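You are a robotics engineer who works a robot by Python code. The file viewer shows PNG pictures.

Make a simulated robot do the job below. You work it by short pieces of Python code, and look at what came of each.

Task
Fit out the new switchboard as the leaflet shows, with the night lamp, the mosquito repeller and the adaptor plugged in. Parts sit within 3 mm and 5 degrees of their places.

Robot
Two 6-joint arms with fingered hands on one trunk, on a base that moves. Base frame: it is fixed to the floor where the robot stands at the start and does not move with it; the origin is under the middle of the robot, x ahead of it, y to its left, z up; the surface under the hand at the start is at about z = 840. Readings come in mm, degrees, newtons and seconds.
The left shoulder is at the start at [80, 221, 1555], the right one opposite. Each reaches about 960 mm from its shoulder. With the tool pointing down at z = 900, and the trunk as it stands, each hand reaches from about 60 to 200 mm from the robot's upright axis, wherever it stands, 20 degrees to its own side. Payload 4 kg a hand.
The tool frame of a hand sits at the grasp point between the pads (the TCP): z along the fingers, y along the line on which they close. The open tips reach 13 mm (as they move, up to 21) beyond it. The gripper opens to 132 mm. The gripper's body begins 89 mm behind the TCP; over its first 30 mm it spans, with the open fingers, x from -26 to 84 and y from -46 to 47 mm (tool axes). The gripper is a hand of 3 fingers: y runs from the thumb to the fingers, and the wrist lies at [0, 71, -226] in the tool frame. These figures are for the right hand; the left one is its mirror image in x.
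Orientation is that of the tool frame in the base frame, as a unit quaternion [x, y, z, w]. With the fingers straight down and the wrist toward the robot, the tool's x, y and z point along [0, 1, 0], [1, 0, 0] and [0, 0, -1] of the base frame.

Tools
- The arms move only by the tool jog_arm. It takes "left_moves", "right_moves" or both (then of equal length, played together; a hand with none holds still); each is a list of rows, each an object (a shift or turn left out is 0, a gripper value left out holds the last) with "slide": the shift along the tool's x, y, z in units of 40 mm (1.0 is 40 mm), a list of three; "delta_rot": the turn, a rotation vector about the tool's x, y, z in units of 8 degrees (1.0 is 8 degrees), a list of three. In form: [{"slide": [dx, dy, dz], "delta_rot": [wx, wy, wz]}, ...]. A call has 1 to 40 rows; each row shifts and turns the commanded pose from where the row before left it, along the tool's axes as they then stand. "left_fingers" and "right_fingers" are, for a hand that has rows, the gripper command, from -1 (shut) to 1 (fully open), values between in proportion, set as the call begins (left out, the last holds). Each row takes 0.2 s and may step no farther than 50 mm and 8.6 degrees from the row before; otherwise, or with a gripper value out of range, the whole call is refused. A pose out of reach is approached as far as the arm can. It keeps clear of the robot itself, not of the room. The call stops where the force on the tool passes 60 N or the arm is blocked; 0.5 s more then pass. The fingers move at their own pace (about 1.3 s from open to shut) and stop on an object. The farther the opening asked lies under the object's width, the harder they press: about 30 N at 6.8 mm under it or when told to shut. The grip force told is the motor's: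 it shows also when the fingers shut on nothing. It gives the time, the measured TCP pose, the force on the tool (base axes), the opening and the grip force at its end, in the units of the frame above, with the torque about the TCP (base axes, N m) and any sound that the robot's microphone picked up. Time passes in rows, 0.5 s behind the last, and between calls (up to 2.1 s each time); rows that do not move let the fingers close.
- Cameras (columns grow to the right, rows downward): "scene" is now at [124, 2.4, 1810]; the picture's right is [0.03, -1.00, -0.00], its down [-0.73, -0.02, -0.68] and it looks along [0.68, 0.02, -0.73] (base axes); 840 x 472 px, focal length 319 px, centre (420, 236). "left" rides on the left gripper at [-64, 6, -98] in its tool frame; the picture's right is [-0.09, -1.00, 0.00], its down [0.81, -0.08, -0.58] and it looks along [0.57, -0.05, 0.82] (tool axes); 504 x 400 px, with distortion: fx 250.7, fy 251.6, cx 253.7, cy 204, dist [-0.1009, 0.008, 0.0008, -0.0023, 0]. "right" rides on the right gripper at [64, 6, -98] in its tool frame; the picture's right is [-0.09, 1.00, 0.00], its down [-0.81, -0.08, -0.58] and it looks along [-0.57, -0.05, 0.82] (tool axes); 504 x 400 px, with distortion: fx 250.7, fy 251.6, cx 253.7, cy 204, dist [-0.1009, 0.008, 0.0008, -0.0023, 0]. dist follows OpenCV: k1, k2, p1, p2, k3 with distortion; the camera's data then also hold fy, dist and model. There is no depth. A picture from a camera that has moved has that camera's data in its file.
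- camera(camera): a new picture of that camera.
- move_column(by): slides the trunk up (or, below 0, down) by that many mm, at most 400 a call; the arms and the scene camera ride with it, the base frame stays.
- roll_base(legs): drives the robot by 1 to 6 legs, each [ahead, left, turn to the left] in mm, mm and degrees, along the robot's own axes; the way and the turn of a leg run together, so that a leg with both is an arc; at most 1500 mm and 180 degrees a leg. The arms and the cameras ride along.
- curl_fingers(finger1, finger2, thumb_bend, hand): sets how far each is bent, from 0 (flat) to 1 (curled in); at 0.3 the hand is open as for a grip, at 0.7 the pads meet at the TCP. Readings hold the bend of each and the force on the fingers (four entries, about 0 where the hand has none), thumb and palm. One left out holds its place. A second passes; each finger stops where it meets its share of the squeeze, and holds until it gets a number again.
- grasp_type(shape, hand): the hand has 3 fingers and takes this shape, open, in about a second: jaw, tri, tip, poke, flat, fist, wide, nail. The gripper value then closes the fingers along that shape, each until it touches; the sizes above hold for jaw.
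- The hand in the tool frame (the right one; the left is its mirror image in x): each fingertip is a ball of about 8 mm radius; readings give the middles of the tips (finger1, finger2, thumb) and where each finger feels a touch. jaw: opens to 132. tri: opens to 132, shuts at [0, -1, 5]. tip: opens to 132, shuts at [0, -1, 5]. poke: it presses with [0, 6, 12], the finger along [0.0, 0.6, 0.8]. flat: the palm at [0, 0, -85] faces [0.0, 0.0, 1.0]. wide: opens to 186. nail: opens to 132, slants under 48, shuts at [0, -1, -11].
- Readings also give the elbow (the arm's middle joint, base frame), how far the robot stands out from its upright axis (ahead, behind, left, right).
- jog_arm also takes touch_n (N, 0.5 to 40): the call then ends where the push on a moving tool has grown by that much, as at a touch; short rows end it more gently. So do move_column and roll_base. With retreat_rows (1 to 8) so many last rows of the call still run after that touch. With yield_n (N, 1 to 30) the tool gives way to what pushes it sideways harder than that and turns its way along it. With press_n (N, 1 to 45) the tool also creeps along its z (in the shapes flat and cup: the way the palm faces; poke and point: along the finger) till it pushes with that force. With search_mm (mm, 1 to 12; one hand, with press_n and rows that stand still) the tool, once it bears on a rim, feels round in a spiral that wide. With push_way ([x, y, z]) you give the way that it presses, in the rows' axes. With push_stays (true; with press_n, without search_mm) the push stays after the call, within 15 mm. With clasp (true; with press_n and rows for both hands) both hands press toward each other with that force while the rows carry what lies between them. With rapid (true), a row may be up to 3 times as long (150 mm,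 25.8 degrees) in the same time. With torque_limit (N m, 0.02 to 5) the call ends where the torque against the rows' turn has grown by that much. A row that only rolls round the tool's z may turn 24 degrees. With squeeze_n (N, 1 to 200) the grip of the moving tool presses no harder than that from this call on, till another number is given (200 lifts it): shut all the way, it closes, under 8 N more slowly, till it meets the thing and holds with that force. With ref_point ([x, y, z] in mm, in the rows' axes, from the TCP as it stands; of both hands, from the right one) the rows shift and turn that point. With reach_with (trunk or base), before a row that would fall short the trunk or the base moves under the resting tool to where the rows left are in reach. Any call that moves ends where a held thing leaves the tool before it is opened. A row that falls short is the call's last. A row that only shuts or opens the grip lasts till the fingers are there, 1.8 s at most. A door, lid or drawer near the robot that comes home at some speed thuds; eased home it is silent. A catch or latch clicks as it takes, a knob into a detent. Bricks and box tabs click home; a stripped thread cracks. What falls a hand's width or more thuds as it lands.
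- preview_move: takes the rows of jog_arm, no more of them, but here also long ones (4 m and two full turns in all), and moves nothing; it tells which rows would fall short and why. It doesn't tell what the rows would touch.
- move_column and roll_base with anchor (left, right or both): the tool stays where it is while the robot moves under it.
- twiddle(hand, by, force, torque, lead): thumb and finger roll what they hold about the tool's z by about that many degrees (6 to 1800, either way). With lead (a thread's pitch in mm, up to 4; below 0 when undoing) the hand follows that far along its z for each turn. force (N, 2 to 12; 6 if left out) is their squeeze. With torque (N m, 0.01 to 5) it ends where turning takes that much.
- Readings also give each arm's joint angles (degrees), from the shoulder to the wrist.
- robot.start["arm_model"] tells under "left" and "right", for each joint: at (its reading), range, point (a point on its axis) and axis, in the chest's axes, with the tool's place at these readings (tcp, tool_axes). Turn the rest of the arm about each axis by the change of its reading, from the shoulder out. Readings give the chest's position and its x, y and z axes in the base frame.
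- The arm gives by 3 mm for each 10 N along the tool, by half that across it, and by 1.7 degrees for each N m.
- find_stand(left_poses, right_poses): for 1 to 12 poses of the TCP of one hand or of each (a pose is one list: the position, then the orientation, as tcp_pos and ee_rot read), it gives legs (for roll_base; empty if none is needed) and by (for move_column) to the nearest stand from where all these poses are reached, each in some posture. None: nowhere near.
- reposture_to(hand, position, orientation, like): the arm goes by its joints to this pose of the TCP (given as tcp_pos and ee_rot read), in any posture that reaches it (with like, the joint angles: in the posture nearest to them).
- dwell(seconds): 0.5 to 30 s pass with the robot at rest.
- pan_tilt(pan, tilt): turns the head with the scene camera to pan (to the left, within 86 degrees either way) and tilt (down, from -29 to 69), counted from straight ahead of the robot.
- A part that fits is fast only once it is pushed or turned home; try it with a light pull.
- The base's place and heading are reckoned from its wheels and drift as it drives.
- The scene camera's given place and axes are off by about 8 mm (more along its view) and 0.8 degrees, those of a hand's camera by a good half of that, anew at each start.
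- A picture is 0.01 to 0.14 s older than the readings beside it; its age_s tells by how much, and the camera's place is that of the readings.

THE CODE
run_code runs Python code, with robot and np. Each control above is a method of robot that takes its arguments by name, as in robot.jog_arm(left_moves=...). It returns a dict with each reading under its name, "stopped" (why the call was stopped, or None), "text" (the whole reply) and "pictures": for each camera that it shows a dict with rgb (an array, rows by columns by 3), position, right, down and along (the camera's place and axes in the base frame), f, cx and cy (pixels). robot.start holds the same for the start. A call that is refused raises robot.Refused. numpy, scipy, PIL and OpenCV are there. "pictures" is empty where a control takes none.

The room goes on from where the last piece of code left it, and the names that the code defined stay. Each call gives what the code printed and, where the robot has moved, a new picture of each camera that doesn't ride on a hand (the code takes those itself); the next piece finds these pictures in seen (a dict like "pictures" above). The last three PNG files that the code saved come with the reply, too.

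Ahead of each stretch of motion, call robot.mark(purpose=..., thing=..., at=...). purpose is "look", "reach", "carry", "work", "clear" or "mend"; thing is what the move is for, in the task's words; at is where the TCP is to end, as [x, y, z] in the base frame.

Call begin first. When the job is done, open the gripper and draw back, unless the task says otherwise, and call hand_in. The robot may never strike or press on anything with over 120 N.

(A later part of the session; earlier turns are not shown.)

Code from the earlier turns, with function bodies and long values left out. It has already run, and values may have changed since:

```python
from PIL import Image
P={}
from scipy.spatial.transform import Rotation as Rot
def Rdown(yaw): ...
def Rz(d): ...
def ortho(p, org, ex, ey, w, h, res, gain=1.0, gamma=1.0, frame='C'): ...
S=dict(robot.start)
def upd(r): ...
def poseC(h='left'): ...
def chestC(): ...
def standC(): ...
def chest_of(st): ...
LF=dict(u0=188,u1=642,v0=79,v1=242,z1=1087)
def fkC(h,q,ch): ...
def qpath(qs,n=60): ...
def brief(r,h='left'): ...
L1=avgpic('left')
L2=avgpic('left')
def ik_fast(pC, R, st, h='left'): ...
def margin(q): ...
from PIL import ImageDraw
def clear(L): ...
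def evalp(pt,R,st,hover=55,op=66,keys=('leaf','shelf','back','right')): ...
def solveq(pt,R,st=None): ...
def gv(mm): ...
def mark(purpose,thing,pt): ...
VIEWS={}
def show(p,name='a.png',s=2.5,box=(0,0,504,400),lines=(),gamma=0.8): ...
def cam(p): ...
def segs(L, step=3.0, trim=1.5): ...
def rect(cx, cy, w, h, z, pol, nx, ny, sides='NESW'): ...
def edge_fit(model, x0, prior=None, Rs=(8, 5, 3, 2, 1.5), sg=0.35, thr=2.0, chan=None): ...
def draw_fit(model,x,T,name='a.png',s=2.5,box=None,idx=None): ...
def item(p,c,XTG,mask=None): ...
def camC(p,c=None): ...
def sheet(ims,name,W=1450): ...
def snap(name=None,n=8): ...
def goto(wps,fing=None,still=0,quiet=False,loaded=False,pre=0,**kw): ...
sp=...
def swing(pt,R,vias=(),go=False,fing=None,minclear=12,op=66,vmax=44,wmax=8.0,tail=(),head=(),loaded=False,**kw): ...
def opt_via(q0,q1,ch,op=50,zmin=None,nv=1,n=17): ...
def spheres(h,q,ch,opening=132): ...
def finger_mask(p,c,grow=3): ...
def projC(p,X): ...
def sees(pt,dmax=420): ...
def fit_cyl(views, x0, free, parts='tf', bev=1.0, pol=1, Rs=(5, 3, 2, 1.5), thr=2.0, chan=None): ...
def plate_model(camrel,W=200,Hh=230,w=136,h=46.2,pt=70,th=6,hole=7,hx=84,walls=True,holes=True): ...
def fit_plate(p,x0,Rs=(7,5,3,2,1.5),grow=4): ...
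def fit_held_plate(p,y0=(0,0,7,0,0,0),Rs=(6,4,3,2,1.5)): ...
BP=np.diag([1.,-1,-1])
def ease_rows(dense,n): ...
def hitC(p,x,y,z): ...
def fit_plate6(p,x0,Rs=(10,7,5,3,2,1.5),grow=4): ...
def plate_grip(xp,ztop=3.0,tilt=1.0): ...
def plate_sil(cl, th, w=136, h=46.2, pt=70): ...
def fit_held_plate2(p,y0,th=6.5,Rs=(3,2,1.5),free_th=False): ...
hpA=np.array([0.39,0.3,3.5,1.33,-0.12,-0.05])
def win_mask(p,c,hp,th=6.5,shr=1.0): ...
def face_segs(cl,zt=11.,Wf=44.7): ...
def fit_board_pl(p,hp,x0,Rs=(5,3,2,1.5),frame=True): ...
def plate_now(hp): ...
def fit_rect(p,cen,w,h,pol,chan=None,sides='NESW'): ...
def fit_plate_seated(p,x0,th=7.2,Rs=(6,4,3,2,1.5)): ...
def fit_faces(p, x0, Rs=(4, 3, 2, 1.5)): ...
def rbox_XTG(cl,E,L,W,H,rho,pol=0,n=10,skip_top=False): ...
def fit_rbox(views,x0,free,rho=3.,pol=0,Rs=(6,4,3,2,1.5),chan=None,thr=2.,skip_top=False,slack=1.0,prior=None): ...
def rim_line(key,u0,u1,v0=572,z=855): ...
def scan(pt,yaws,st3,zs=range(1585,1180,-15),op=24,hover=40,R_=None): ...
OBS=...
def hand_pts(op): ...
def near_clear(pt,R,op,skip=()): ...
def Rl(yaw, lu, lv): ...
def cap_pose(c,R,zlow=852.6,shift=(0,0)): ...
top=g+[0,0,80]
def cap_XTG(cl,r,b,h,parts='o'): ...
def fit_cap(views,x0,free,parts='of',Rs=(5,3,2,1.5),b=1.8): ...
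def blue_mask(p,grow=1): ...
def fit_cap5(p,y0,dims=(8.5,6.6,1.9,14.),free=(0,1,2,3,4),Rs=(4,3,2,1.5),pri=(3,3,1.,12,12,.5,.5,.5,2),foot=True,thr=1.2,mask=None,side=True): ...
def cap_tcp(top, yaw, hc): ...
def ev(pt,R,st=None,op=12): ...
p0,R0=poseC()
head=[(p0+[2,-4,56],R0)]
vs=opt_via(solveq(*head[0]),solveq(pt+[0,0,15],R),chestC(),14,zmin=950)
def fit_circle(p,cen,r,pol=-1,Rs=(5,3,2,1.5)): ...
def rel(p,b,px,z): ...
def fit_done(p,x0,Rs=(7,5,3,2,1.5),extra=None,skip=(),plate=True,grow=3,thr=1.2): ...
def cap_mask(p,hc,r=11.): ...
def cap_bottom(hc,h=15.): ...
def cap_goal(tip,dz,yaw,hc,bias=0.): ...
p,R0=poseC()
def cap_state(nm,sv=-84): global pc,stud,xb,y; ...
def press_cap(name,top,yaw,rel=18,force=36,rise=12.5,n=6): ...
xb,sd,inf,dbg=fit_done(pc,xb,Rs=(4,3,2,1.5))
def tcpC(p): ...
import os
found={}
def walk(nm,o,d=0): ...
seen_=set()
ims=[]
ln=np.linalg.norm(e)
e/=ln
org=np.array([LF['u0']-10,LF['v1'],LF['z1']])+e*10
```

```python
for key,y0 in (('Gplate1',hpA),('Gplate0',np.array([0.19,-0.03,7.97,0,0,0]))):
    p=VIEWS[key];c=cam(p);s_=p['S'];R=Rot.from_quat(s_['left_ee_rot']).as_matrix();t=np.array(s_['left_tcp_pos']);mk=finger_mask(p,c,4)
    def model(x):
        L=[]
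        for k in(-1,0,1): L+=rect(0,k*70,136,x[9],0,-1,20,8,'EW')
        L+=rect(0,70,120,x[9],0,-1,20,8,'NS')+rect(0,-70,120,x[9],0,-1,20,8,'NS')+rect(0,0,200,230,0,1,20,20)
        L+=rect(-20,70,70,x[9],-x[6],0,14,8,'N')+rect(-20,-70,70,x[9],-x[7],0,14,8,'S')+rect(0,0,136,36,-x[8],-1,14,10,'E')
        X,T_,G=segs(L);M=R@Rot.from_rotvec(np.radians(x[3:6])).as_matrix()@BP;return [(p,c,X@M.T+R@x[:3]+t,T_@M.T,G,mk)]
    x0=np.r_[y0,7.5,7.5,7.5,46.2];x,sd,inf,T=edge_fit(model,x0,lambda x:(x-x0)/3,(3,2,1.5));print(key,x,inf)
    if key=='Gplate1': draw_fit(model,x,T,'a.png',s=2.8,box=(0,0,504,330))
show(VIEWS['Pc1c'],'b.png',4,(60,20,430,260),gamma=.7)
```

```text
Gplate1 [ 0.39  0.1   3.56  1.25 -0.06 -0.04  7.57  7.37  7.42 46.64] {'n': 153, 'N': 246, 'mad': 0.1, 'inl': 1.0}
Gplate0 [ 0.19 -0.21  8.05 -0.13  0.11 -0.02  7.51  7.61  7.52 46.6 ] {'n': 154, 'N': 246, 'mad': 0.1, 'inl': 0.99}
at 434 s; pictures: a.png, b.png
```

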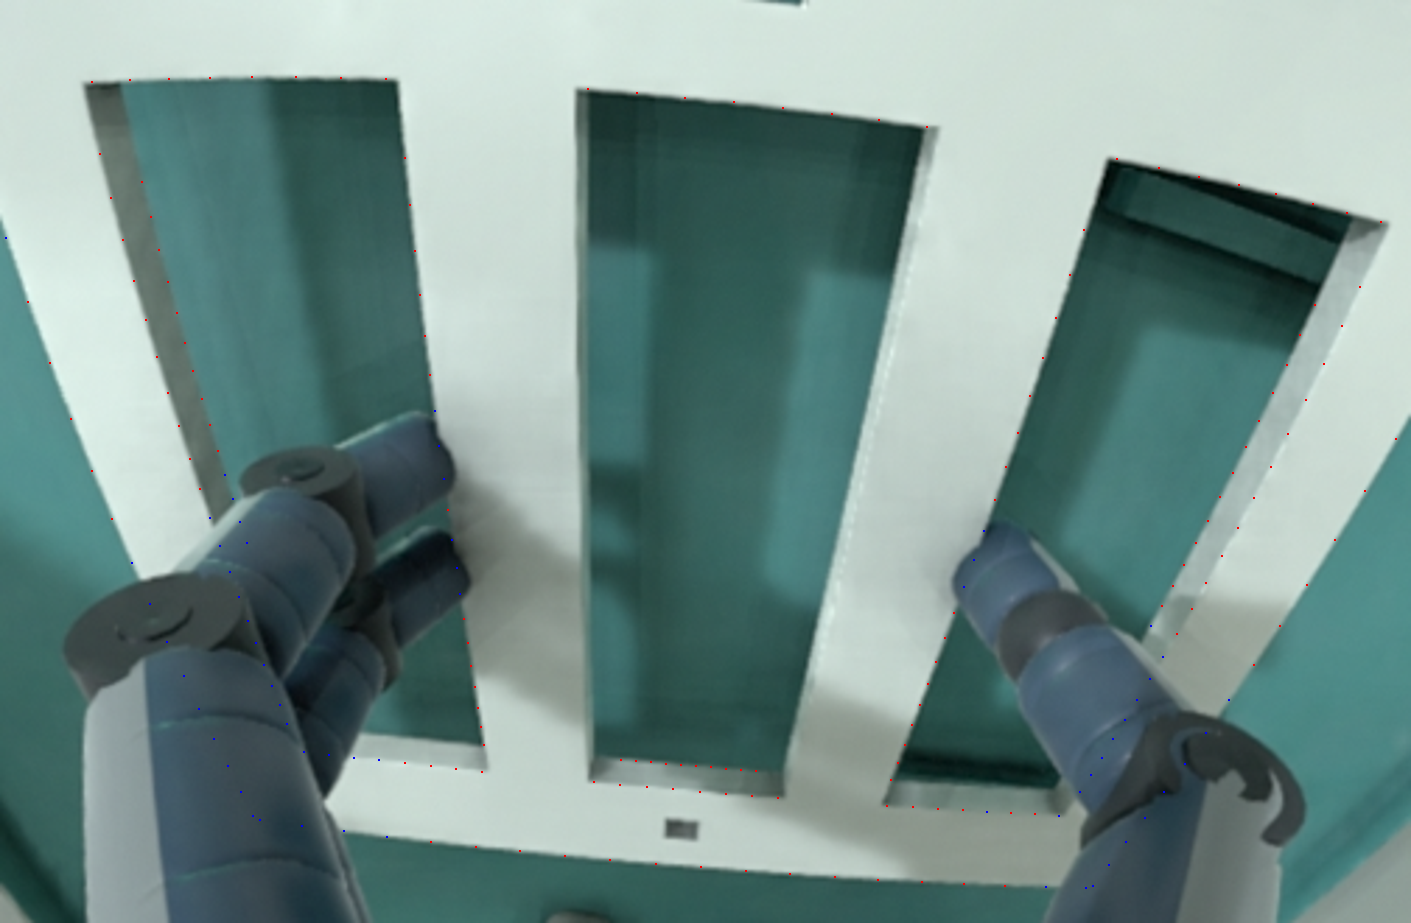

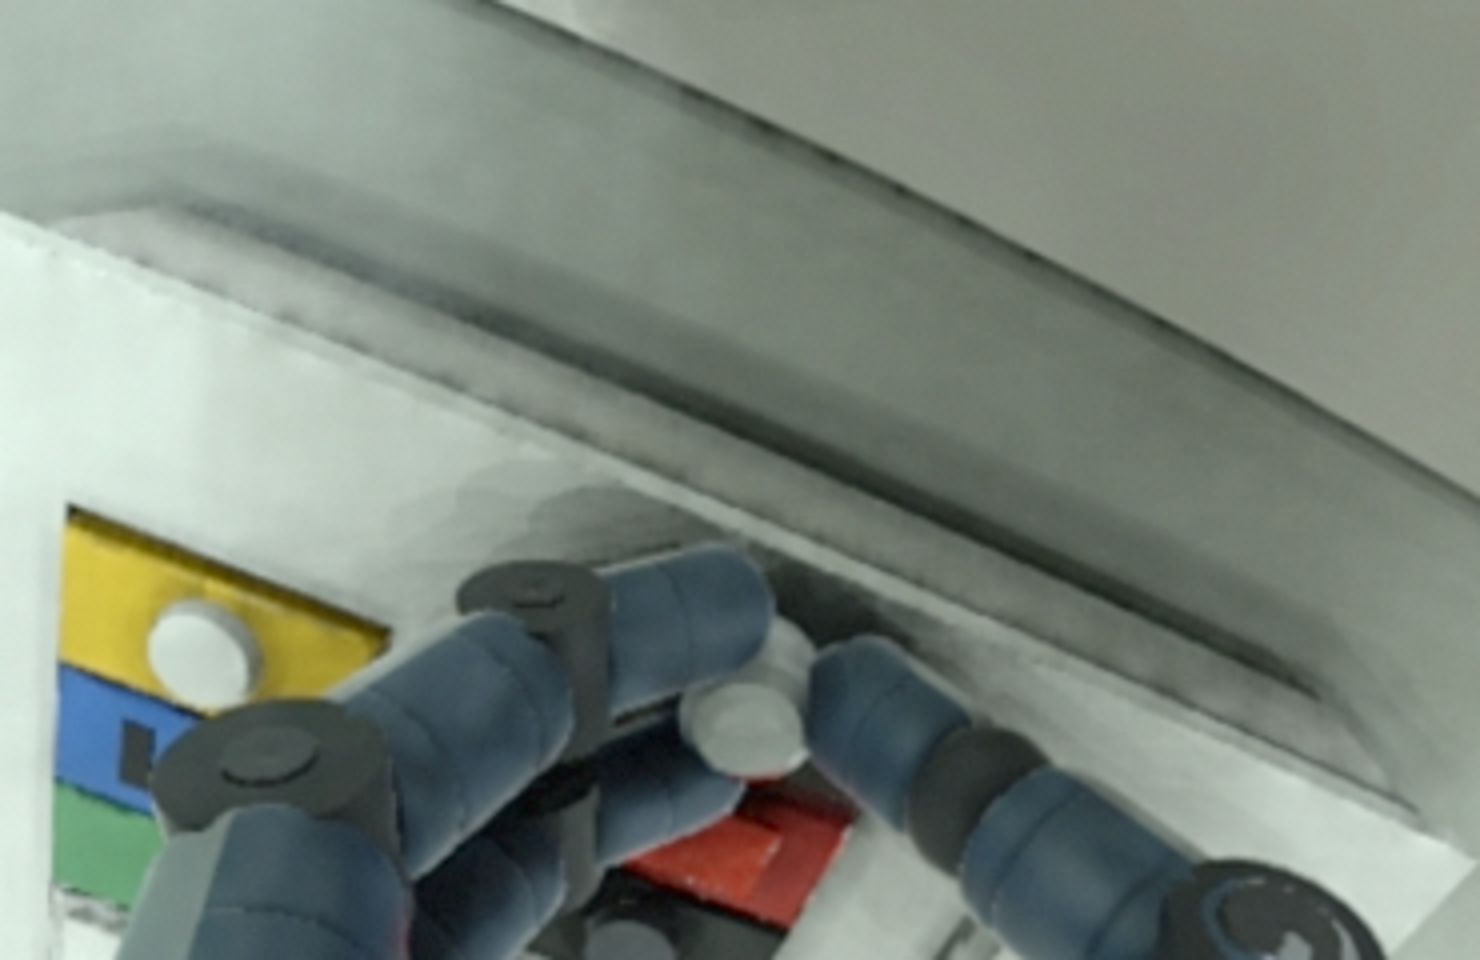

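```python
pc=snap('Pc1f',n=14);xb,sd,inf,dbg=fit_done(pc,xb,Rs=(4,3,2,1.5));print('board',xb,inf,camC(pc)-xb[:3])
def lying_pts(x,cl_,parts='smc'):
    # x: centre u,v,z, azimuth of the mouth, r, h ; returns points in C
    a=np.radians(x[3]);ax=np.array([np.cos(a),np.sin(a),0]);e1=np.array([-np.sin(a),np.cos(a),0]);e2=np.array([0,0,1.]);r,h=x[4],x[5];c0=np.array(x[:3])
    d=cl_-c0;d1,d2=d@e1,d@e2;ph=np.arctan2(d2,d1);da=np.arccos(r/np.hypot(d1,d2));X=[];T=[];G=[]
    rad=lambda t:np.cos(t)*e1+np.sin(t)*e2;tan=lambda t:-np.sin(t)*e1+np.cos(t)*e2
    for sg in(1,-1):
        for s_ in np.linspace(-h/2+2.6,h/2-.8,10): X.append(c0+ax*s_+r*rad(ph+sg*da));T.append(ax);G.append(0)
    for t in np.linspace(-1.35,1.35,16): X.append(c0+ax*h/2+r*rad(ph+t));T.append(tan(ph+t));G.append(0)
    if d@ax>h/2:
        for t in np.linspace(-1.25,1.25,16): X.append(c0-ax*(h/2-2)+r*rad(ph+t));T.append(tan(ph+t));G.append(0)
    else:
        for t in np.linspace(-1.25,1.25,16): X.append(c0-ax*(h/2-2)+r*rad(ph+t));T.append(tan(ph+t));G.append(0)
    return np.array(X),np.array(T),np.array(G)
def fit_lying(p,x0,free,Rs=(4,3,2,1.5),thr=1.0):
    c=cam(p);cl_=camC(p);x0=np.array(x0,float);mk=blue_mask(p,0)*0
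    def model(y):
        x=x0.copy();x[free]=y;return [item(p,c,lying_pts(x,cl_),mk)]
    y,sd,inf,T=edge_fit(model,x0[free],None,Rs,thr=thr);x=x0.copy();x[free]=y;return x,sd,inf,(model,y,T)
z0=xb[2]+8.1+8.5
cen=hitC(pc,205+550/9,125+450/9,z0);print(cen-xb[:3])
xl_,sd,inf,dbg=fit_lying(pc,(*cen,0,8.5,15),[0,1,3,4,5]);print(xl_,xl_[:3]-xb[:3],sd,inf)
i1=draw_fit(*dbg,None,s=11,box=(225,140,295,205))[0]
L=[]
for z in (8.1,15,17,19):
    a=np.linspace(0,6.3,30);r_=3.5 if z<18 else 2;L.append((projC(pc,xb[:3]+np.c_[r_*np.cos(a),-84+r_*np.sin(a),0*a+z]),(255,0,0)))
sheet([i1,show(pc,None,10,(225,140,295,205),lines=L,gamma=.6)],'a.png',W=1500)
```

```text
board [466.4  414.02 883.78  -0.17] {'n': 194, 'N': 298, 'mad': 0.22, 'inl': 0.99} [  17.47 -149.85  144.69]
[-14.96 -86.93  16.6 ]
[451.19 327.83 900.38  -5.91   8.62  16.47] [-15.22 -86.19  16.6 ] [0.06 0.06 0.62 0.05 0.11] {'n': 52, 'N': 52, 'mad': 0.18, 'inl': 0.73}
at 434 s; pictures: a.png
```

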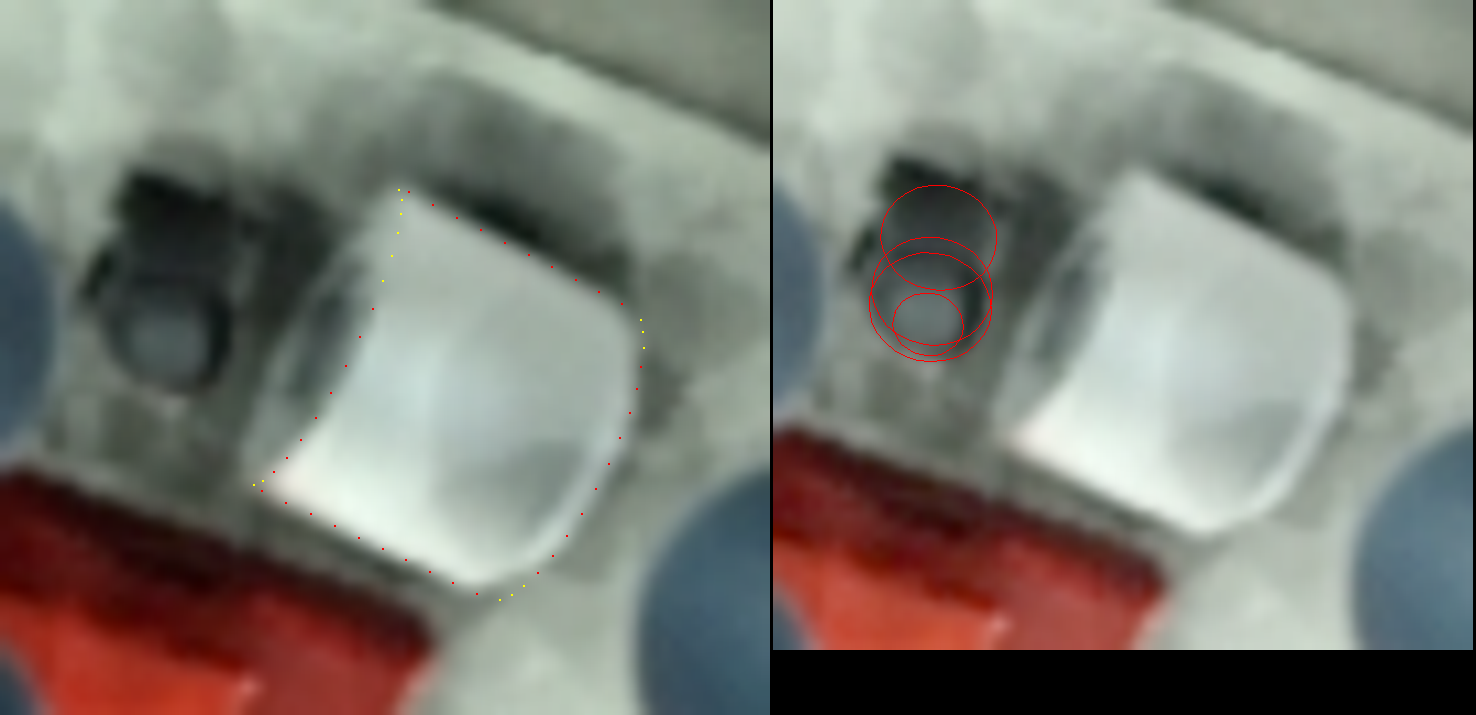

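```python
B=xb.copy()
def Bp(du,dv,z): return B[:3]+Rz(B[3])@[du,dv,z]
for yw in (354,360):
  for lu,lv in ((0,0),(0,-3),(-3,-3),(-3,-5),(-5,-5)):
    R=Rl(yw,lu,lv);print(yw,lu,lv,ev(Bp(-16,-86,28),R),ev(Bp(-33,-84,24),R))
def pinch_R(a,tilt):
    # finger2 + thumb pinch on a cap whose mouth points to azimuth a; wrist leans toward the closed end
    ln_=np.array([-np.sin(np.radians(a)),np.cos(np.radians(a)),0]);d=np.array([12,30.2,1.2]);d/=np.linalg.norm(d)
    R0=Rdown(a+90-np.degrees(np.arctan2(d[0],d[1])));ax=np.cross(R0@d,ln_);R0=Rot.from_rotvec(ax).as_matrix()@R0
    return Rot.from_rotvec(-ln_*np.radians(tilt)).as_matrix()@R0
PM=np.array([6,0,4.4])
st=standC()
for cu,cv in ((880,200),(960,200),(960,280),(900,280)):
  for a in (0,15,30,45):
    o=[]
    for z in (1579,1540,1500,1460,1420):
        s_=(*st[:3],z);e0=evalp((cu,cv,858),Rdown(a),s_,op=20,hover=45);R=pinch_R(a,58);pt=np.array([cu,cv,853])-R@PM;q=ik_fast(pt,R,s_)
        if e0 and q is not None and margin(q)>6 and q[3]>27: o.append((z,e0[1][4:],q.round(0).astype(int).tolist(),clear(spheres('left',q,chest_of(s_),20)[:-12])['counter'][0],clear(spheres('left',q,chest_of(s_),20))['leaf'][0]))
    print(cu,cv,a,o[:1],o[-1:] )
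```

```text
354 0 0 ([104.3, 22.7, 0.0, 54.5, -37.5, -56.3, -112.4], 2.7, {'leaf': 12, 'back': 214, 'shelf': 139, 'right': 354}) ([105.7, 25.5, 0.0, 49.3, -38.1, -53.5, -112.1], 1.3, {'leaf': 13, 'back': 212, 'shelf': 125, 'right': 356})
354 0 -3 ([103.6, 24.9, 0.0, 51.0, -38.9, -57.9, -112.4], 3.4, {'leaf': 17, 'back': 202, 'shelf': 125, 'right': 355}) ([105.0, 27.9, 0.0, 45.4, -39.6, -55.0, -111.7], 2.0, {'leaf': 19, 'back': 200, 'shelf': 110, 'right': 357})
354 -3 -3 ([102.4, 23.9, 0.0, 51.9, -42.6, -57.8, -109.7], 4.6, {'leaf': 13, 'back': 202, 'shelf': 130, 'right': 353}) ([103.9, 26.7, 0.0, 46.7, -43.4, -55.0, -109.0], 3.1, {'leaf': 15, 'back': 200, 'shelf': 116, 'right': 356})
354 -3 -5 ([102.0, 25.5, 0.0, 49.4, -43.4, -58.8, -109.7], 5.0, {'leaf': 17, 'back': 195, 'shelf': 121, 'right': 354}) ([103.5, 28.5, 0.0, 43.7, -44.4, -55.9, -108.7], 3.5, {'leaf': 19, 'back': 193, 'shelf': 105, 'right': 357})
354 -5 -5 ([101.3, 24.8, 0.0, 49.9, -45.9, -58.8, -107.8], 5.7, {'leaf': 14, 'back': 195, 'shelf': 124, 'right': 353}) ([102.8, 27.7, 0.0, 44.4, -46.8, -56.0, -106.8], 4.2, {'leaf': 16, 'back': 193, 'shelf': 109, 'right': 356})
360 0 0 ([103.8, 24.1, 0.0, 52.4, -39.4, -59.6, -106.1], 3.2, {'leaf': 16, 'back': 207, 'shelf': 131, 'right': 354}) ([105.3, 26.9, 0.0, 47.0, -40.1, -56.8, -105.5], 1.7, {'leaf': 17, 'back': 205, 'shelf': 116, 'right': 357})
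360 0 -3 ([103.1, 26.4, 0.0, 48.6, -40.8, -61.1, -106.0], 3.9, {'leaf': 20, 'back': 195, 'shelf': 117, 'right': 355}) ([104.6, 29.5, 0.0, 42.6, -41.7, -58.1, -105.0], 2.4, {'leaf': 23, 'back': 193, 'shelf': 100, 'right': 358})
360 -3 -3 ([102.0, 25.3, 0.0, 49.6, -44.3, -61.1, -103.3], 5.0, {'leaf': 16, 'back': 195, 'shelf': 121, 'right': 354}) ([103.5, 28.3, 0.0, 43.9, -45.2, -58.2, -102.4], 3.5, {'leaf': 19, 'back': 193, 'shelf': 106, 'right': 356})
360 -3 -5 ([101.6, 27.0, 0.0, 46.7, -45.1, -62.0, -103.2], 5.4, {'leaf': 21, 'back': 187, 'shelf': 111, 'right': 355}) ([103.1, 30.2, 0.0, 40.6, -46.2, -59.0, -102.0], 3.9, {'leaf': 24, 'back': 185, 'shelf': 94, 'right': 357})
360 -5 -5 ([100.8, 26.4, 0.0, 47.3, -47.5, -62.1, -101.5], 6.2, {'leaf': 18, 'back': 187, 'shelf': 114, 'right': 354}) ([102.4, 29.5, 0.0, 41.3, -48.6, -59.1, -100.2], 4.6, {'leaf': 21, 'back': 185, 'shelf': 98, 'right': 356})
880 200 0 [(1579, [-35, -96, -60], [86, 10, 0, 47, 24, -104, -58], 31, 61)] [(1579, [-35, -96, -60], [86, 10, 0, 47, 24, -104, -58], 31, 61)]
880 200 15 [(1579, [-30, -103, -49], [89, 2, 0, 58, 32, -101, -48], 32, 33)] [(1579, [-30, -103, -49], [89, 2, 0, 58, 32, -101, -48], 32, 33)]
880 200 30 [] []
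880 200 45 [] []
960 200 0 [(1579, [-31, -101, -51], [74, 8, 0, 50, 33, -100, -48], 32, 130)] [(1579, [-31, -101, -51], [74, 8, 0, 50, 33, -100, -48], 32, 130)]
960 200 15 [] []
960 200 30 [] []
960 200 45 [] []
960 280 0 [(1540, [-34, -101, -58], [73, 19, 0, 42, 33, -102, -46], 32, 133)] [(1540, [-34, -101, -58], [73, 19, 0, 42, 33, -102, -46], 32, 133)]
960 280 15 [(1579, [-27, -99, -42], [75, 15, 0, 41, 41, -91, -40], 32, 129)] [(1579, [-27, -99, -42], [75, 15, 0, 41, 41, -91, -40], 32, 129)]
960 280 30 [] []
960 280 45 [] []
900 280 0 [(1540, [-36, -98, -65], [81, 21, 0, 40, 28, -105, -53], 31, 92)] [(1540, [-36, -98, -65], [81, 21, 0, 40, 28, -105, -53], 31, 92)]
900 280 15 [(1579, [-30, -98, -49], [83, 17, 0, 38, 36, -94, -46], 31, 81)] [(1579, [-30, -98, -49], [83, 17, 0, 38, 36, -94, -46], 31, 81)]
900 280 30 [] []
900 280 45 [] []
at 434 s; pictures: none, as the robot has not moved
```

```python
Rg=Rl(4,-2,-2.5)
def tips_at(pt,R,op=21): 
    o=op/2+8;return (np.array([[-12,o,5],[12,o,5],[0,-o-.5,4]])@R.T+pt-B[:3]).round(1)
g1=Bp(-15.8,-87.2,29.2);print(tips_at(g1,Rg),ev(g1,Rg))
g2=Bp(-27.5,-87,24);print(tips_at(g2,Rg),ev(g2,Rg))
mark('mend','first cap',g1)
p,R=poseC()
r=goto([(np.r_[g1[:2],p[2]-2],Rg,2),(g1+[0,0,9],Rg,1)],fing=gv(22))
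pc=snap('Lc1');B,sd,inf,dbg=fit_done(pc,B,Rs=(4,3,2,1.5));p,R=poseC();print(B,inf,'tips',(np.array(S['left_fingertips'])@R.T+p-B[:3]).round(1))
show(pc,'a.png',6,(180,120,330,230),gamma=.7)
```

```text
[[  3.1 -98.1  24. ]
 [  1.4 -74.1  23. ]
 [-35.1 -88.6  25.9]] ([102.3, 25.9, 0.0, 49.1, -43.6, -63.3, -100.5], 4.7, {'leaf': 19, 'back': 193, 'shelf': 118, 'right': 354})
[[ -8.6 -97.8  18.8]
 [-10.3 -73.9  17.8]
 [-46.8 -88.4  20.7]] ([103.4, 28.0, 0.0, 44.8, -44.3, -61.0, -99.6], 3.6, {'leaf': 19, 'back': 193, 'shelf': 108, 'right': 356})
t 435.5 stop None pC [448.63 326.52 922.  ] q [103.3, 25.2, 0.0, 52.6, -42.7, -65.0, -103.2] F [0.0, 0.2, 0.5] T [-0.01, -0.03, 0.0] open 20.7 grip 0.0 stand [ 782.2  -341.89   17.69 1579.1 ]
[466.26 414.74 884.37  -0.2 ] {'n': 159, 'N': 298, 'mad': 0.16, 'inl': 0.98} tips [[  1.9 -96.9  33.1]
 [ -0.1 -73.4  31.9]
 [-36.9 -88.1  35.6]]
at 436 s; pictures: scene, a.png
```

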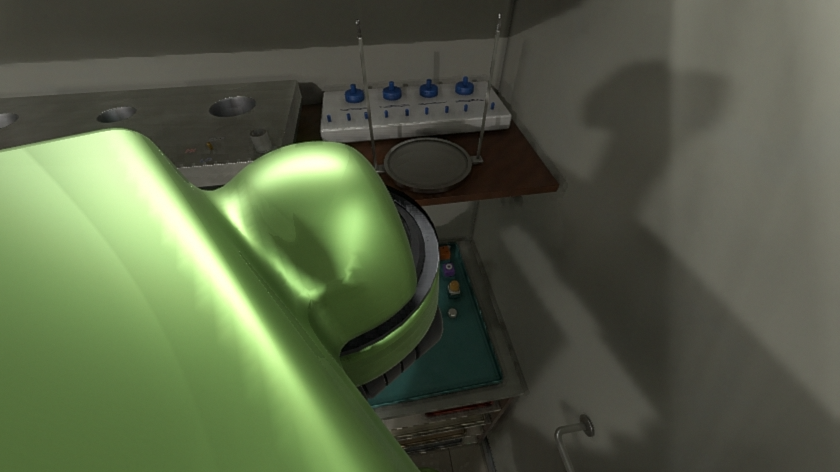

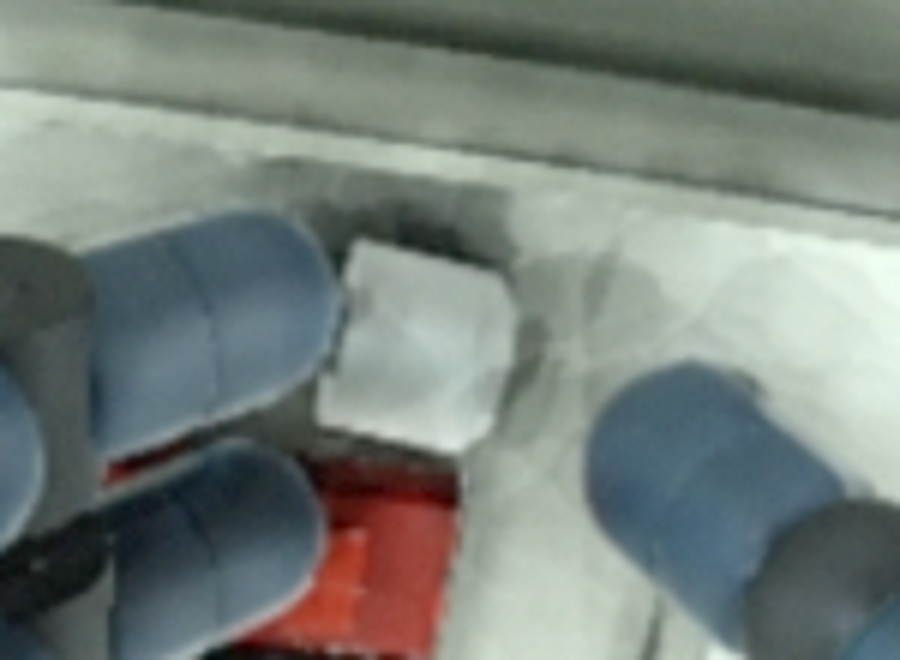

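```python
xl2,sd,inf,dbg=fit_lying(pc,(*Bp(-15,-86.2,16.6),-6,8.6,15),[0,1,3]);print(xl2[:3]-B[:3],xl2[3],inf)
g1=Bp(-15.8,-87.2,29.4);g2=Bp(-27.8,-87,25.0)
r=goto([(g1+[0,0,5],Rg,1),(g1,Rg,2),(g1+[-6.5,0,-.3],Rg,3),(g2,Rg,3)],touch_n=3.5)
pc=snap('Lc2');B,sd,inf,dbg=fit_done(pc,B,Rs=(4,3,2,1.5));p,R=poseC();print(B,inf,'tips',(np.array(S['left_fingertips'])@R.T+p-B[:3]).round(1),S['left_finger forces'])
show(pc,'a.png',6,(180,120,330,230),gamma=.7)
```

```text
[-14.75 -86.33  16.6 ] -6.724674275104507 {'n': 43, 'N': 52, 'mad': 0.09, 'inl': 0.79}
t 437.6 stop None pC [437.56 327.72 908.7 ] q [104.3, 28.0, 0.0, 45.7, -43.9, -61.3, -100.8] F [0.4, -0.4, 1.6] T [0.0, -0.08, 0.0] open 21.1 grip 0.2 stand [ 782.27 -341.96   17.69 1579.2 ]
[466.18 414.46 883.07  -0.02] {'n': 164, 'N': 298, 'mad': 0.21, 'inl': 0.96} tips [[ -9.  -97.   20. ]
 [-10.  -74.1  19.1]
 [-47.8 -88.2  22.5]] [0.0, 2.4, 0.0, 0.1, 0.0, 0.1]
at 438 s; pictures: scene, a.png
```

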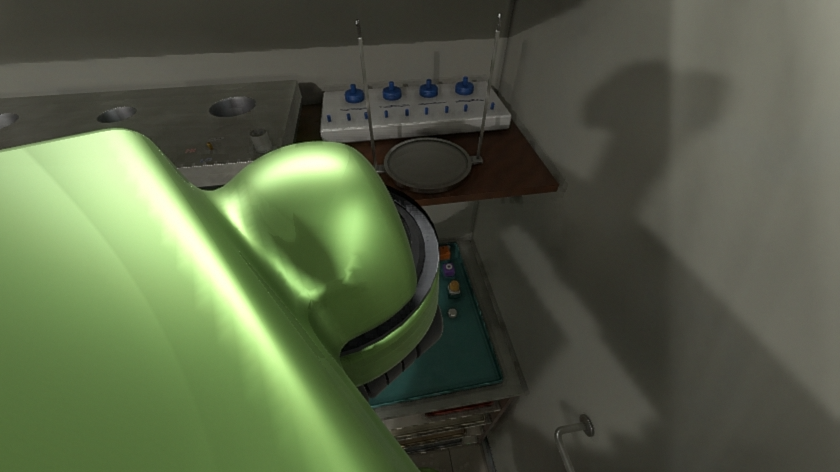

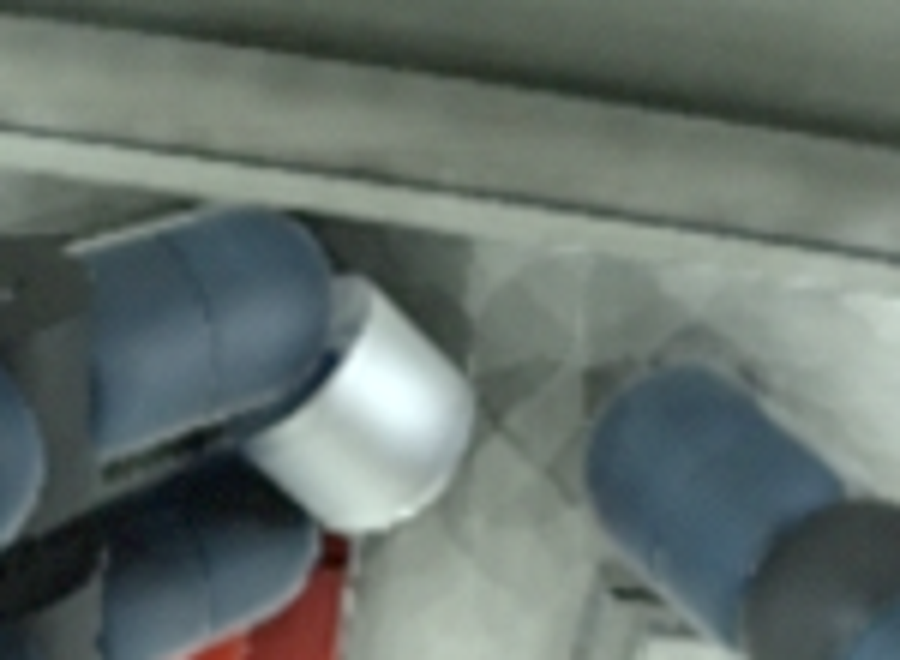

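```python
cen=hitC(pc,180+362/6,120+410/6,B[2]+16.6)
xl2,sd,inf,dbg=fit_lying(pc,(*cen,-40,8.6,15),[0,1,3]);print(xl2[:3]-B[:3],xl2[3],inf);draw_fit(*dbg,'a.png',s=10,box=(205,150,285,225))
def cap_sdf(X,x,r=8.55,h=15.,b=2.):
    a=np.radians(x[3]);ax=np.array([np.cos(a),np.sin(a),0]);D=np.array(X)-x[:3];s_=D@ax;rv=D-s_*ax;rho=np.linalg.norm(rv)
    Pn=np.array([[h/2,0],[h/2,r],[-h/2+b,r],[-h/2,r-b],[-h/2,0]]);best=None
    for A_,B_ in zip(Pn[:-1],Pn[1:]):
        t=np.clip(((np.array([s_,rho])-A_)@(B_-A_))/((B_-A_)@(B_-A_)),0,1);Q=A_+t*(B_-A_);d=np.hypot(s_-Q[0],rho-Q[1])
        if best is None or d<best[0]: best=(d,Q)
    Q=best[1];Pc=x[:3]+Q[0]*ax+Q[1]*rv/rho;return best[0],Pc,(np.array(X)-Pc)/best[0]
p,R=poseC();tp=np.array(S['left_fingertips'])
for bias in (0,2.3):
    print('bias',bias)
    for i in (0,1):
        d,Pc,n_=cap_sdf(p+R@tp[i]-[0,0,bias],xl2);print(' finger',i+1,round(d,1),'contact tool',(R.T@(Pc-p)).round(1),'normal',(R.T@n_).round(2))
    for yy in np.arange(-19,-8,.25):
        d,Pc,n_=cap_sdf(p+R@[0,yy,3.8]-[0,0,bias],xl2)
        if d<8: print(' thumb y',yy,'contact',(R.T@(Pc-p)).round(1),'normal',(R.T@n_).round(2));break
print(tp)
```

```text
[-20.7  -85.81  16.6 ] -39.91123176851979 {'n': 52, 'N': 52, 'mad': 0.27, 'inl': 0.77}
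bias 0
 finger 1 8.6 contact tool [-5.6 12.   5.3] normal [-0.7   0.72  0.  ]
 finger 2 7.5 contact tool [ 6.1 13.8  6.8] normal [ 0.7   0.68 -0.21]
 thumb y -9.75 contact [-0.1 -2.   5.8] normal [ 0.02 -0.97 -0.26]
bias 2.3
 finger 1 8.6 contact tool [-5.5 12.1  7.6] normal [-0.7   0.72  0.  ]
 finger 2 7.3 contact tool [ 6.2 13.9  8.1] normal [ 0.72  0.69 -0.06]
 thumb y -10.25 contact [ 0.1 -2.3  7.2] normal [-0.01 -0.99 -0.14]
[[-11.6  18.2   5.3]
 [ 11.3  18.9   5.3]
 [ -0.1 -19.9   3.7]]
at 438 s; pictures: a.png
```

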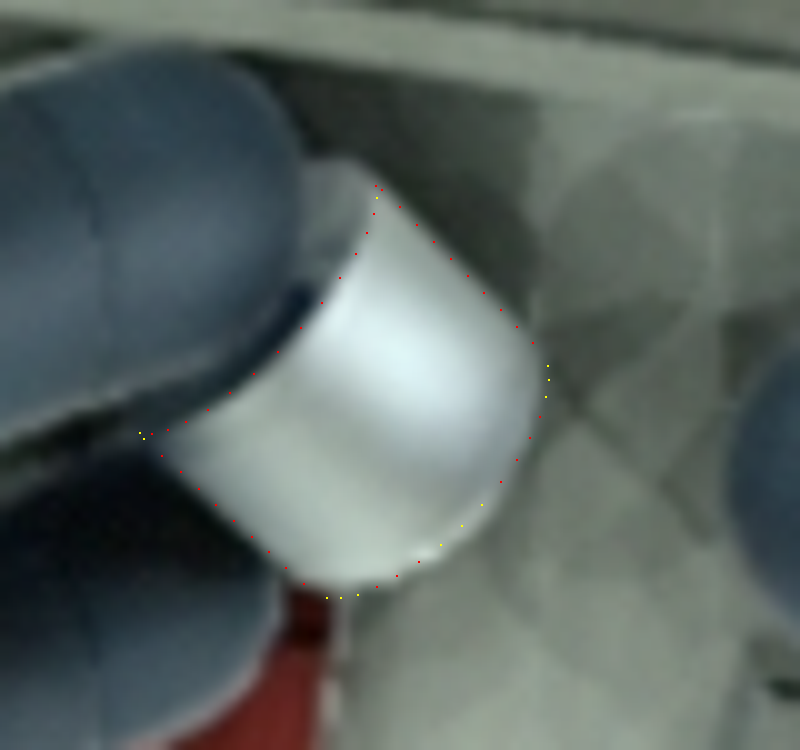

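```python
p,R=poseC()
r=upd(robot.jog_arm(left_moves=[dict(slide=[0,0,0])]*3,left_fingers=gv(2),squeeze_n=9));brief(r);print(S['left_fingertips'],S['left_finger forces'])
pc=snap('Lc3');i1=show(pc,None,8,(205,150,295,230),gamma=.7)
assert S['left_opening']>8
p,R=poseC();r=goto([(p+[0,0,5],R,1),(p+[0,0,16],R,1)]);print(S['left_fingertips'],S['left_finger forces'])
pc=snap('Lc4');sheet([i1,show(pc,None,8,(205,150,295,230),gamma=.7)],'a.png',W=1460)
```

```text
t 439.6 stop None pC [437.9  327.36 908.  ] q [104.3, 28.0, 0.0, 45.5, -44.0, -61.2, -100.7] F [0.1, 0.2, 0.6] T [0.0, -0.06, 0.0] open 7.6 grip 5.9 stand [ 782.2  -341.89   17.69 1579.1 ]
[[-12.4, 12.7, 4.6], [12.0, 12.5, 5.5], [-0.7, -11.9, 4.1]] [3.3, 3.3, 0.0, 0.0, 5.5, 0.0]
Traceback (most recent call last):
  File "code186", line 4, in <module>
    assert S['left_opening']>8
           ^^^^^^^^^^^^^^^^^^^
AssertionError
at 440 s; pictures: scene
```

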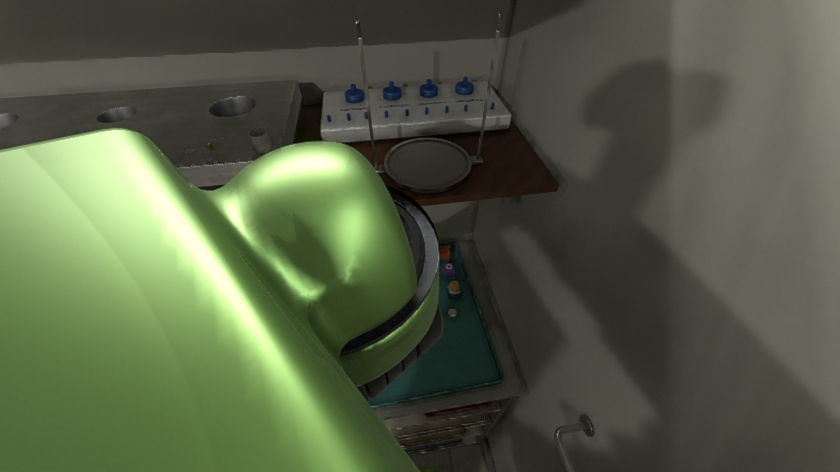

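```python
i1.save('a.png')
def fit_cap_any(p,y0,Rs=(4,3,2,1.5),r=8.6,h=15.,pri=(3,3,1.5,15,15),thr=1.,mask=None):
    # cap in the tool frame: centre x,y,z ; azimuth of the mouth in the tool's xy ; elevation toward tool +z
    c=cam(p);s_=p['S'];R=Rot.from_quat(s_['left_ee_rot']).as_matrix();t=np.array(s_['left_tcp_pos']);ct=R.T@(c['position']-t);y0=np.array(y0,float);mk=blue_mask(p,0) if mask is None else mask
    def model(x):
        a,e=np.radians(x[3:5]);ax=np.array([np.cos(e)*np.cos(a),np.cos(e)*np.sin(a),np.sin(e)]);d=ct-x[:3];e1=d-(d@ax)*ax;dd=np.linalg.norm(e1);e1/=dd;e2=np.cross(ax,e1);da=np.arccos(r/dd)
        rad=lambda t:np.cos(t)*e1+np.sin(t)*e2;tan=lambda t:-np.sin(t)*e1+np.cos(t)*e2;X=[];T=[]
        for sg in(1,-1):
            for s1 in np.linspace(-h/2+2.6,h/2-.8,10): X.append(x[:3]+ax*s1+r*rad(sg*da));T.append(ax)
        for t_ in np.linspace(-1.3,1.3,16): X.append(x[:3]+ax*h/2+r*rad(t_));T.append(tan(t_))
        for t_ in np.linspace(-1.2,1.2,16): X.append(x[:3]-ax*(h/2-2)+r*rad(t_));T.append(tan(t_))
        return [(p,c,np.array(X)@R.T+t,np.array(T)@R.T,np.zeros(len(X)),mk)]
    y,sd,inf,T=edge_fit(model,y0,lambda y:(y-y0)/np.array(pri),Rs,thr=thr);return y,sd,inf,(model,y,T)
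hl,sd,inf,dbg=fit_cap_any(pc,(0,3.5,8,134,0));print(hl,sd,inf);sheet([i1]+draw_fit(*dbg,None,s=8,box=(205,150,295,230)),'a.png',W=1460)
```

```text
[ -1.13   3.65   7.59 135.2   -3.19] [0.42 0.15 0.56 0.56 1.03] {'n': 37, 'N': 52, 'mad': 0.06, 'inl': 0.89}
at 440 s; pictures: a.png
```

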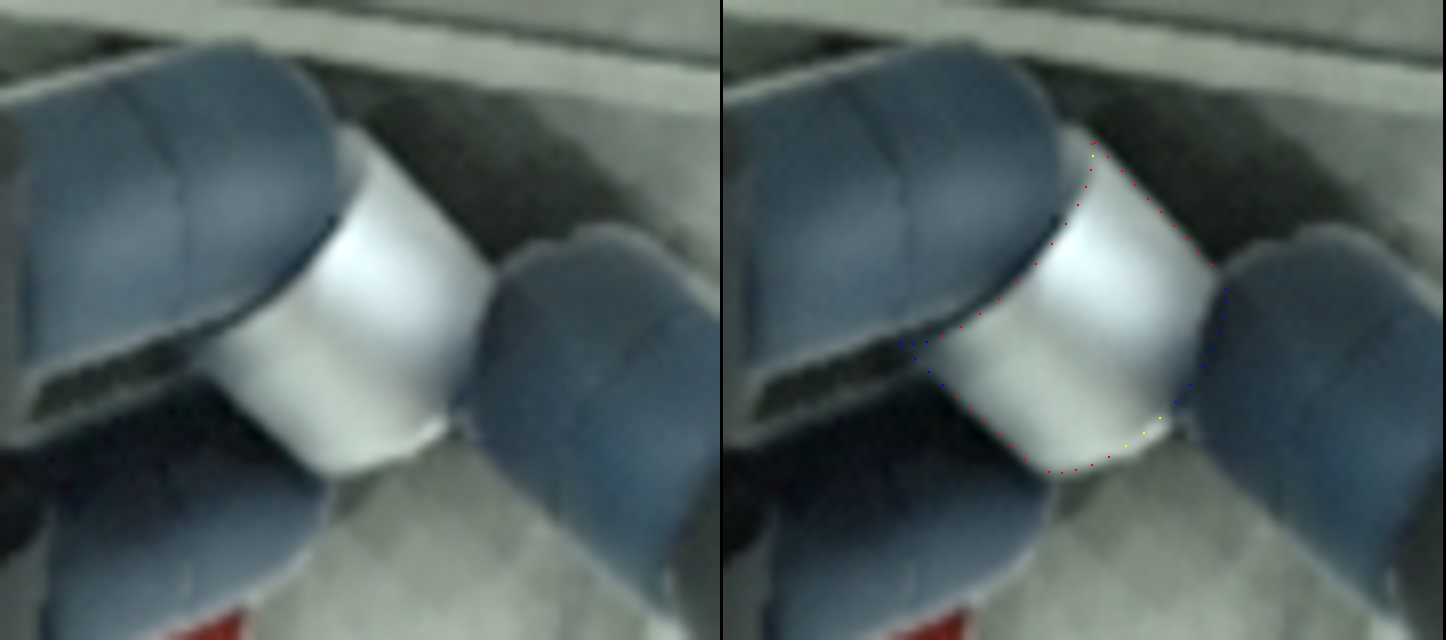

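```python
st=standC();res=[]
for cu in range(780,1001,40):
  for cv in range(120,481,40):
    if cv>300 and abs(cu-893)<45: continue
    for a in range(-30,31,10):
      for z in (1579,1540,1500,1460):
        s_=(*st[:3],z);R=Rdown(a+45);qs=[ik_fast(np.array([cu,cv,858+dz]),R,s_) for dz in(0,25)]
        Rp=pinch_R(a,58);pt=np.array([cu,cv,853])-Rp@PM;qp=[ik_fast(pt+[0,0,dz],Rp,s_) for dz in(0,25)]
        if any(q is None for q in qs+qp): continue
        m=min(margin(q) for q in qs+qp);m4=min(q[3] for q in qs+qp)
        if m>4 and m4>26:
            c=clear(spheres('left',qp[0],chest_of(s_),20));res.append((round(m,1),cu,cv,a,z,round(m4),c['leaf'][0],qs[0].round(0).astype(int).tolist(),qp[0].round(0).astype(int).tolist()))
res.sort(reverse=True)
for r_ in res[:8]: print(r_)
print()
for r_ in [r_ for r_ in res if r_[4]==1579][:10]: print(r_)
```

```text
(4.0, 980, 280, 30, 1579, 37, 141, [48, 28, 0, 37, 6, -104, 9], [71, 5, 0, 55, 50, -82, -26])
(4.0, 820, 200, -10, 1579, 31, 31, [58, 0, 0, 76, -26, -107, -41], [91, 21, 0, 31, 12, -102, -72])

(4.0, 980, 280, 30, 1579, 37, 141, [48, 28, 0, 37, 6, -104, 9], [71, 5, 0, 55, 50, -82, -26])
(4.0, 820, 200, -10, 1579, 31, 31, [58, 0, 0, 76, -26, -107, -41], [91, 21, 0, 31, 12, -102, -72])
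at 440 s; pictures: none, as the robot has not moved
```

```python
for cu,cv,a in ((980,280,30),(970,285,25),(975,290,25),(965,295,20),(960,300,15),(950,300,10)):
    R=Rdown(a+45);Rp=pinch_R(a,58);pt=np.array([cu,cv,853])-Rp@PM
    print(cu,cv,a,[ev(np.array([cu,cv,858+dz]),R)[0] for dz in (0,20)],ev(pt,Rp)[0],ev(np.array([cu,cv,858]),Rdown(350))[0])
def RL(yaw,lean,toward):  # wrist leans by 'lean' toward the azimuth 'toward'
    t=np.radians(toward);return Rot.from_rotvec(np.radians(lean)*np.array([-np.sin(t),np.cos(t),0])).as_matrix()@Rdown(yaw)
sp=np.array([965,293,858.]);Rs_=Rdown(65);top=sp+[0,0,45];Rtop=RL(65,8,240);print(ev(top,Rtop))
p0,R0=poseC();head=[(p0+[0,0,8],R0),(p0+[4,2,36],R0)]
vs=opt_via(solveq(*head[-1]),solveq(top,Rtop),chestC(),12,zmin=903)
swing(top,Rtop,vias=vs,head=head,tail=[(sp+[0,0,18],RL(65,1.5,240)),(sp+[0,0,7],Rs_)],op=12)
```

```text
980 280 30 [[47.6, 27.9, 0.0, 36.5, 6.4, -103.9, 9.0], [47.6, 24.9, 0.0, 45.4, 6.6, -109.7, 9.7]] [70.9, 4.8, 0.0, 54.7, 50.1, -82.0, -26.5] [37.6, 17.0, 0.0, 53.9, -35.7, -90.2, -59.1]
970 285 25 [[48.2, 28.3, 0.0, 35.8, 2.8, -104.0, 3.8], [48.2, 25.2, 0.0, 44.9, 2.8, -109.9, 4.1]] [73.0, 8.7, 0.0, 49.5, 47.0, -85.7, -31.5] [39.0, 16.7, 0.0, 54.3, -36.1, -89.5, -60.3]
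975 290 25 [[47.9, 30.6, 0.0, 31.8, 2.9, -102.3, 4.0], [47.9, 26.9, 0.0, 42.0, 3.0, -108.8, 4.3]] [72.2, 9.7, 0.0, 48.2, 47.4, -85.0, -31.3] [38.8, 18.1, 0.0, 52.2, -36.1, -89.0, -59.7]
965 295 20 [[48.5, 30.8, 0.0, 31.4, -0.7, -102.2, -1.1], [48.5, 27.1, 0.0, 41.7, -0.8, -108.8, -1.2]] [73.9, 14.4, 0.0, 41.4, 44.0, -87.6, -36.7] [40.2, 17.9, 0.0, 52.6, -36.5, -88.4, -60.8]
960 300 15 [[48.5, 31.7, 0.0, 29.8, -4.0, -101.3, -5.6], [48.5, 27.7, 0.0, 40.7, -4.2, -108.2, -6.1]] [74.5, 20.3, 0.0, 32.1, 40.9, -88.1, -42.4] [41.0, 18.2, 0.0, 52.1, -36.8, -87.8, -61.4]
Traceback (most recent call last):
  File "code189", line 3, in <module>
    print(cu,cv,a,[ev(np.array([cu,cv,858+dz]),R)[0] for dz in (0,20)],ev(pt,Rp)[0],ev(np.array([cu,cv,858]),Rdown(350))[0])
                                                                       ~~~~~~~~~^^^
TypeError: 'NoneType' object is not subscriptable
at 440 s; pictures: none, as the robot has not moved
```

```python
OBS['rib2']=([888,328,843],[898,512,853]);OBS['rib1']=([730,328,843],[740,512,853]);OBS['floor']=([680,50,800],[1130,571,843.6])
def RL(yaw,lean,toward):  # wrist leans by 'lean' toward the azimuth 'toward'
    t=np.radians(toward);return Rot.from_rotvec(np.radians(lean)*np.array([-np.sin(t),np.cos(t),0])).as_matrix()@Rdown(yaw)
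Rp=pinch_R(22,58);pt=np.array([965,286,853])-Rp@PM;print(sorted((round(v,1),k) for k,v in near_clear(pt,Rp,24).items())[:4],ev(pt,Rp))
sp=np.array([965,286,859.]);Rs_=Rdown(67);top=sp+[0,0,45];Rtop=RL(67,8,240);print(ev(top,Rtop),ev(sp,Rs_),sorted((round(v,1),k) for k,v in near_clear(sp,Rs_,24).items())[:3])
p0,R0=poseC();head=[(p0+[0,0,8],R0),(p0+[4,2,36],R0)]
vs=opt_via(solveq(*head[-1]),solveq(top,Rtop),chestC(),12,zmin=903)
Q=qpath([solveq(*head[-1])]+vs+[solveq(top,Rtop)]);print([fkC('left',q,chestC())[0].round(0).tolist() for q in Q[::6]])
swing(top,Rtop,vias=vs,head=head,tail=[(sp+[0,0,18],RL(67,1.5,240)),(sp+[0,0,7],Rs_)],op=12)
```

```text
[(-0.2, 'floor'), (29.4, 'rib2'), (41.4, 'knob'), (60.3, 'lampH')] ([73.9, 11.0, 0.0, 46.4, 45.0, -87.5, -34.4], 27.5, {'leaf': 133, 'back': 266, 'shelf': 178, 'right': 196})
([48.8, 15.7, 0.0, 65.3, 1.2, -113.0, 0.3], 2.0, {'leaf': 260, 'back': 212, 'shelf': 127, 'right': 134}) ([48.3, 27.8, 0.0, 36.9, 0.7, -104.6, 0.9], 10.4, {'leaf': 264, 'back': 184, 'shelf': 102, 'right': 127}) [(2.2, 'floor'), (38.5, 'dome'), (38.6, 'lampH')]
[[445.0, 333.0, 942.0], [518.0, 383.0, 930.0], [591.0, 419.0, 922.0], [661.0, 444.0, 918.0], [726.0, 457.0, 917.0], [782.0, 459.0, 917.0], [834.0, 448.0, 914.0], [879.0, 421.0, 909.0], [918.0, 381.0, 905.0], [949.0, 332.0, 903.0]]
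({'leaf': (39, 2), 'shelf': (101, 1), 'counter': (41, 6), 'back': (101, 6), 'right': (136, 5)}, 903, 2)
18 [[445, 333, 942], [567, 409, 924], [683, 449, 918], [782, 459, 917], [865, 431, 911], [929, 366, 903]] every row is in reach
at 440 s; pictures: scene
```

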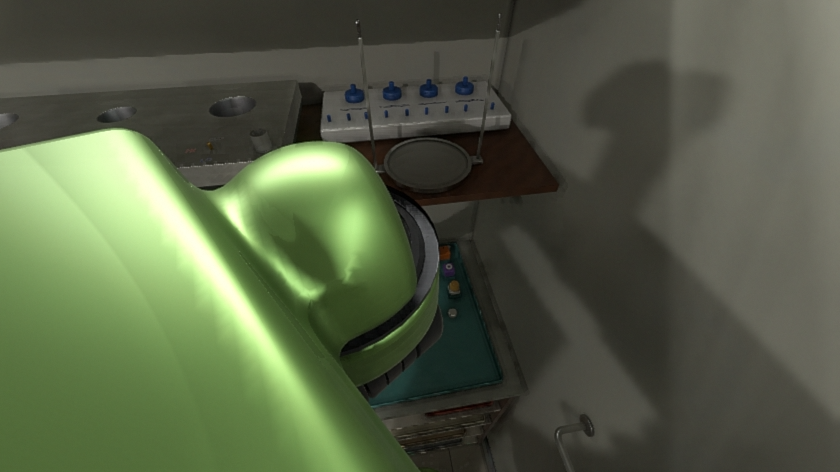

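```python
top=sp+[0,0,38];Rtop=RL(67,11,240)
via=[solveq(np.array([600,385,945.]),RL(15,3,280)),solveq(np.array([830,365,925.]),RL(42,12,255))]
tail=[(sp+[0,0,18],RL(67,3,240)),(sp+[0,0,7],Rs_)]
swing(top,Rtop,vias=via,head=head,tail=tail,op=12)
mark('mend','first cap',sp)
r=goto([(p0+[0,0,6],R0,2)],fing=-1,squeeze_n=9);print(S['left_fingertips'],S['left_finger forces'])
pc=snap('Lc4');y,sd,inf,dbg=fit_cap_any(pc,hl);print(y,inf);draw_fit(*dbg,'a.png',s=8,box=(205,150,295,230))
```

```text
({'leaf': (40, 5), 'shelf': (120, 1), 'counter': (39, 6), 'back': (138, 3), 'right': (141, 5)}, 898, 4)
16 [[445, 333, 942], [559, 377, 945], [661, 394, 943], [760, 387, 936], [842, 363, 924], [912, 327, 909]] every row is in reach
t 440.4 stop None pC [438.66 326.83 914.1 ] q [104.4, 27.4, 0.0, 47.6, -43.5, -62.2, -101.8] F [-0.6, -0.2, 0.2] T [0.02, 0.0, -0.03] open 8.8 grip 6.4 stand [ 782.2  -341.89   17.69 1579.1 ]
[[-12.4, 12.7, 4.6], [12.0, 12.5, 5.5], [-0.7, -11.9, 4.1]] [3.4, 2.6, 0.0, 0.0, 5.3, 0.1]
[ -1.2    3.75   7.43 135.68  -3.13] {'n': 41, 'N': 52, 'mad': 0.09, 'inl': 0.85}
at 440 s; pictures: scene, a.png
```

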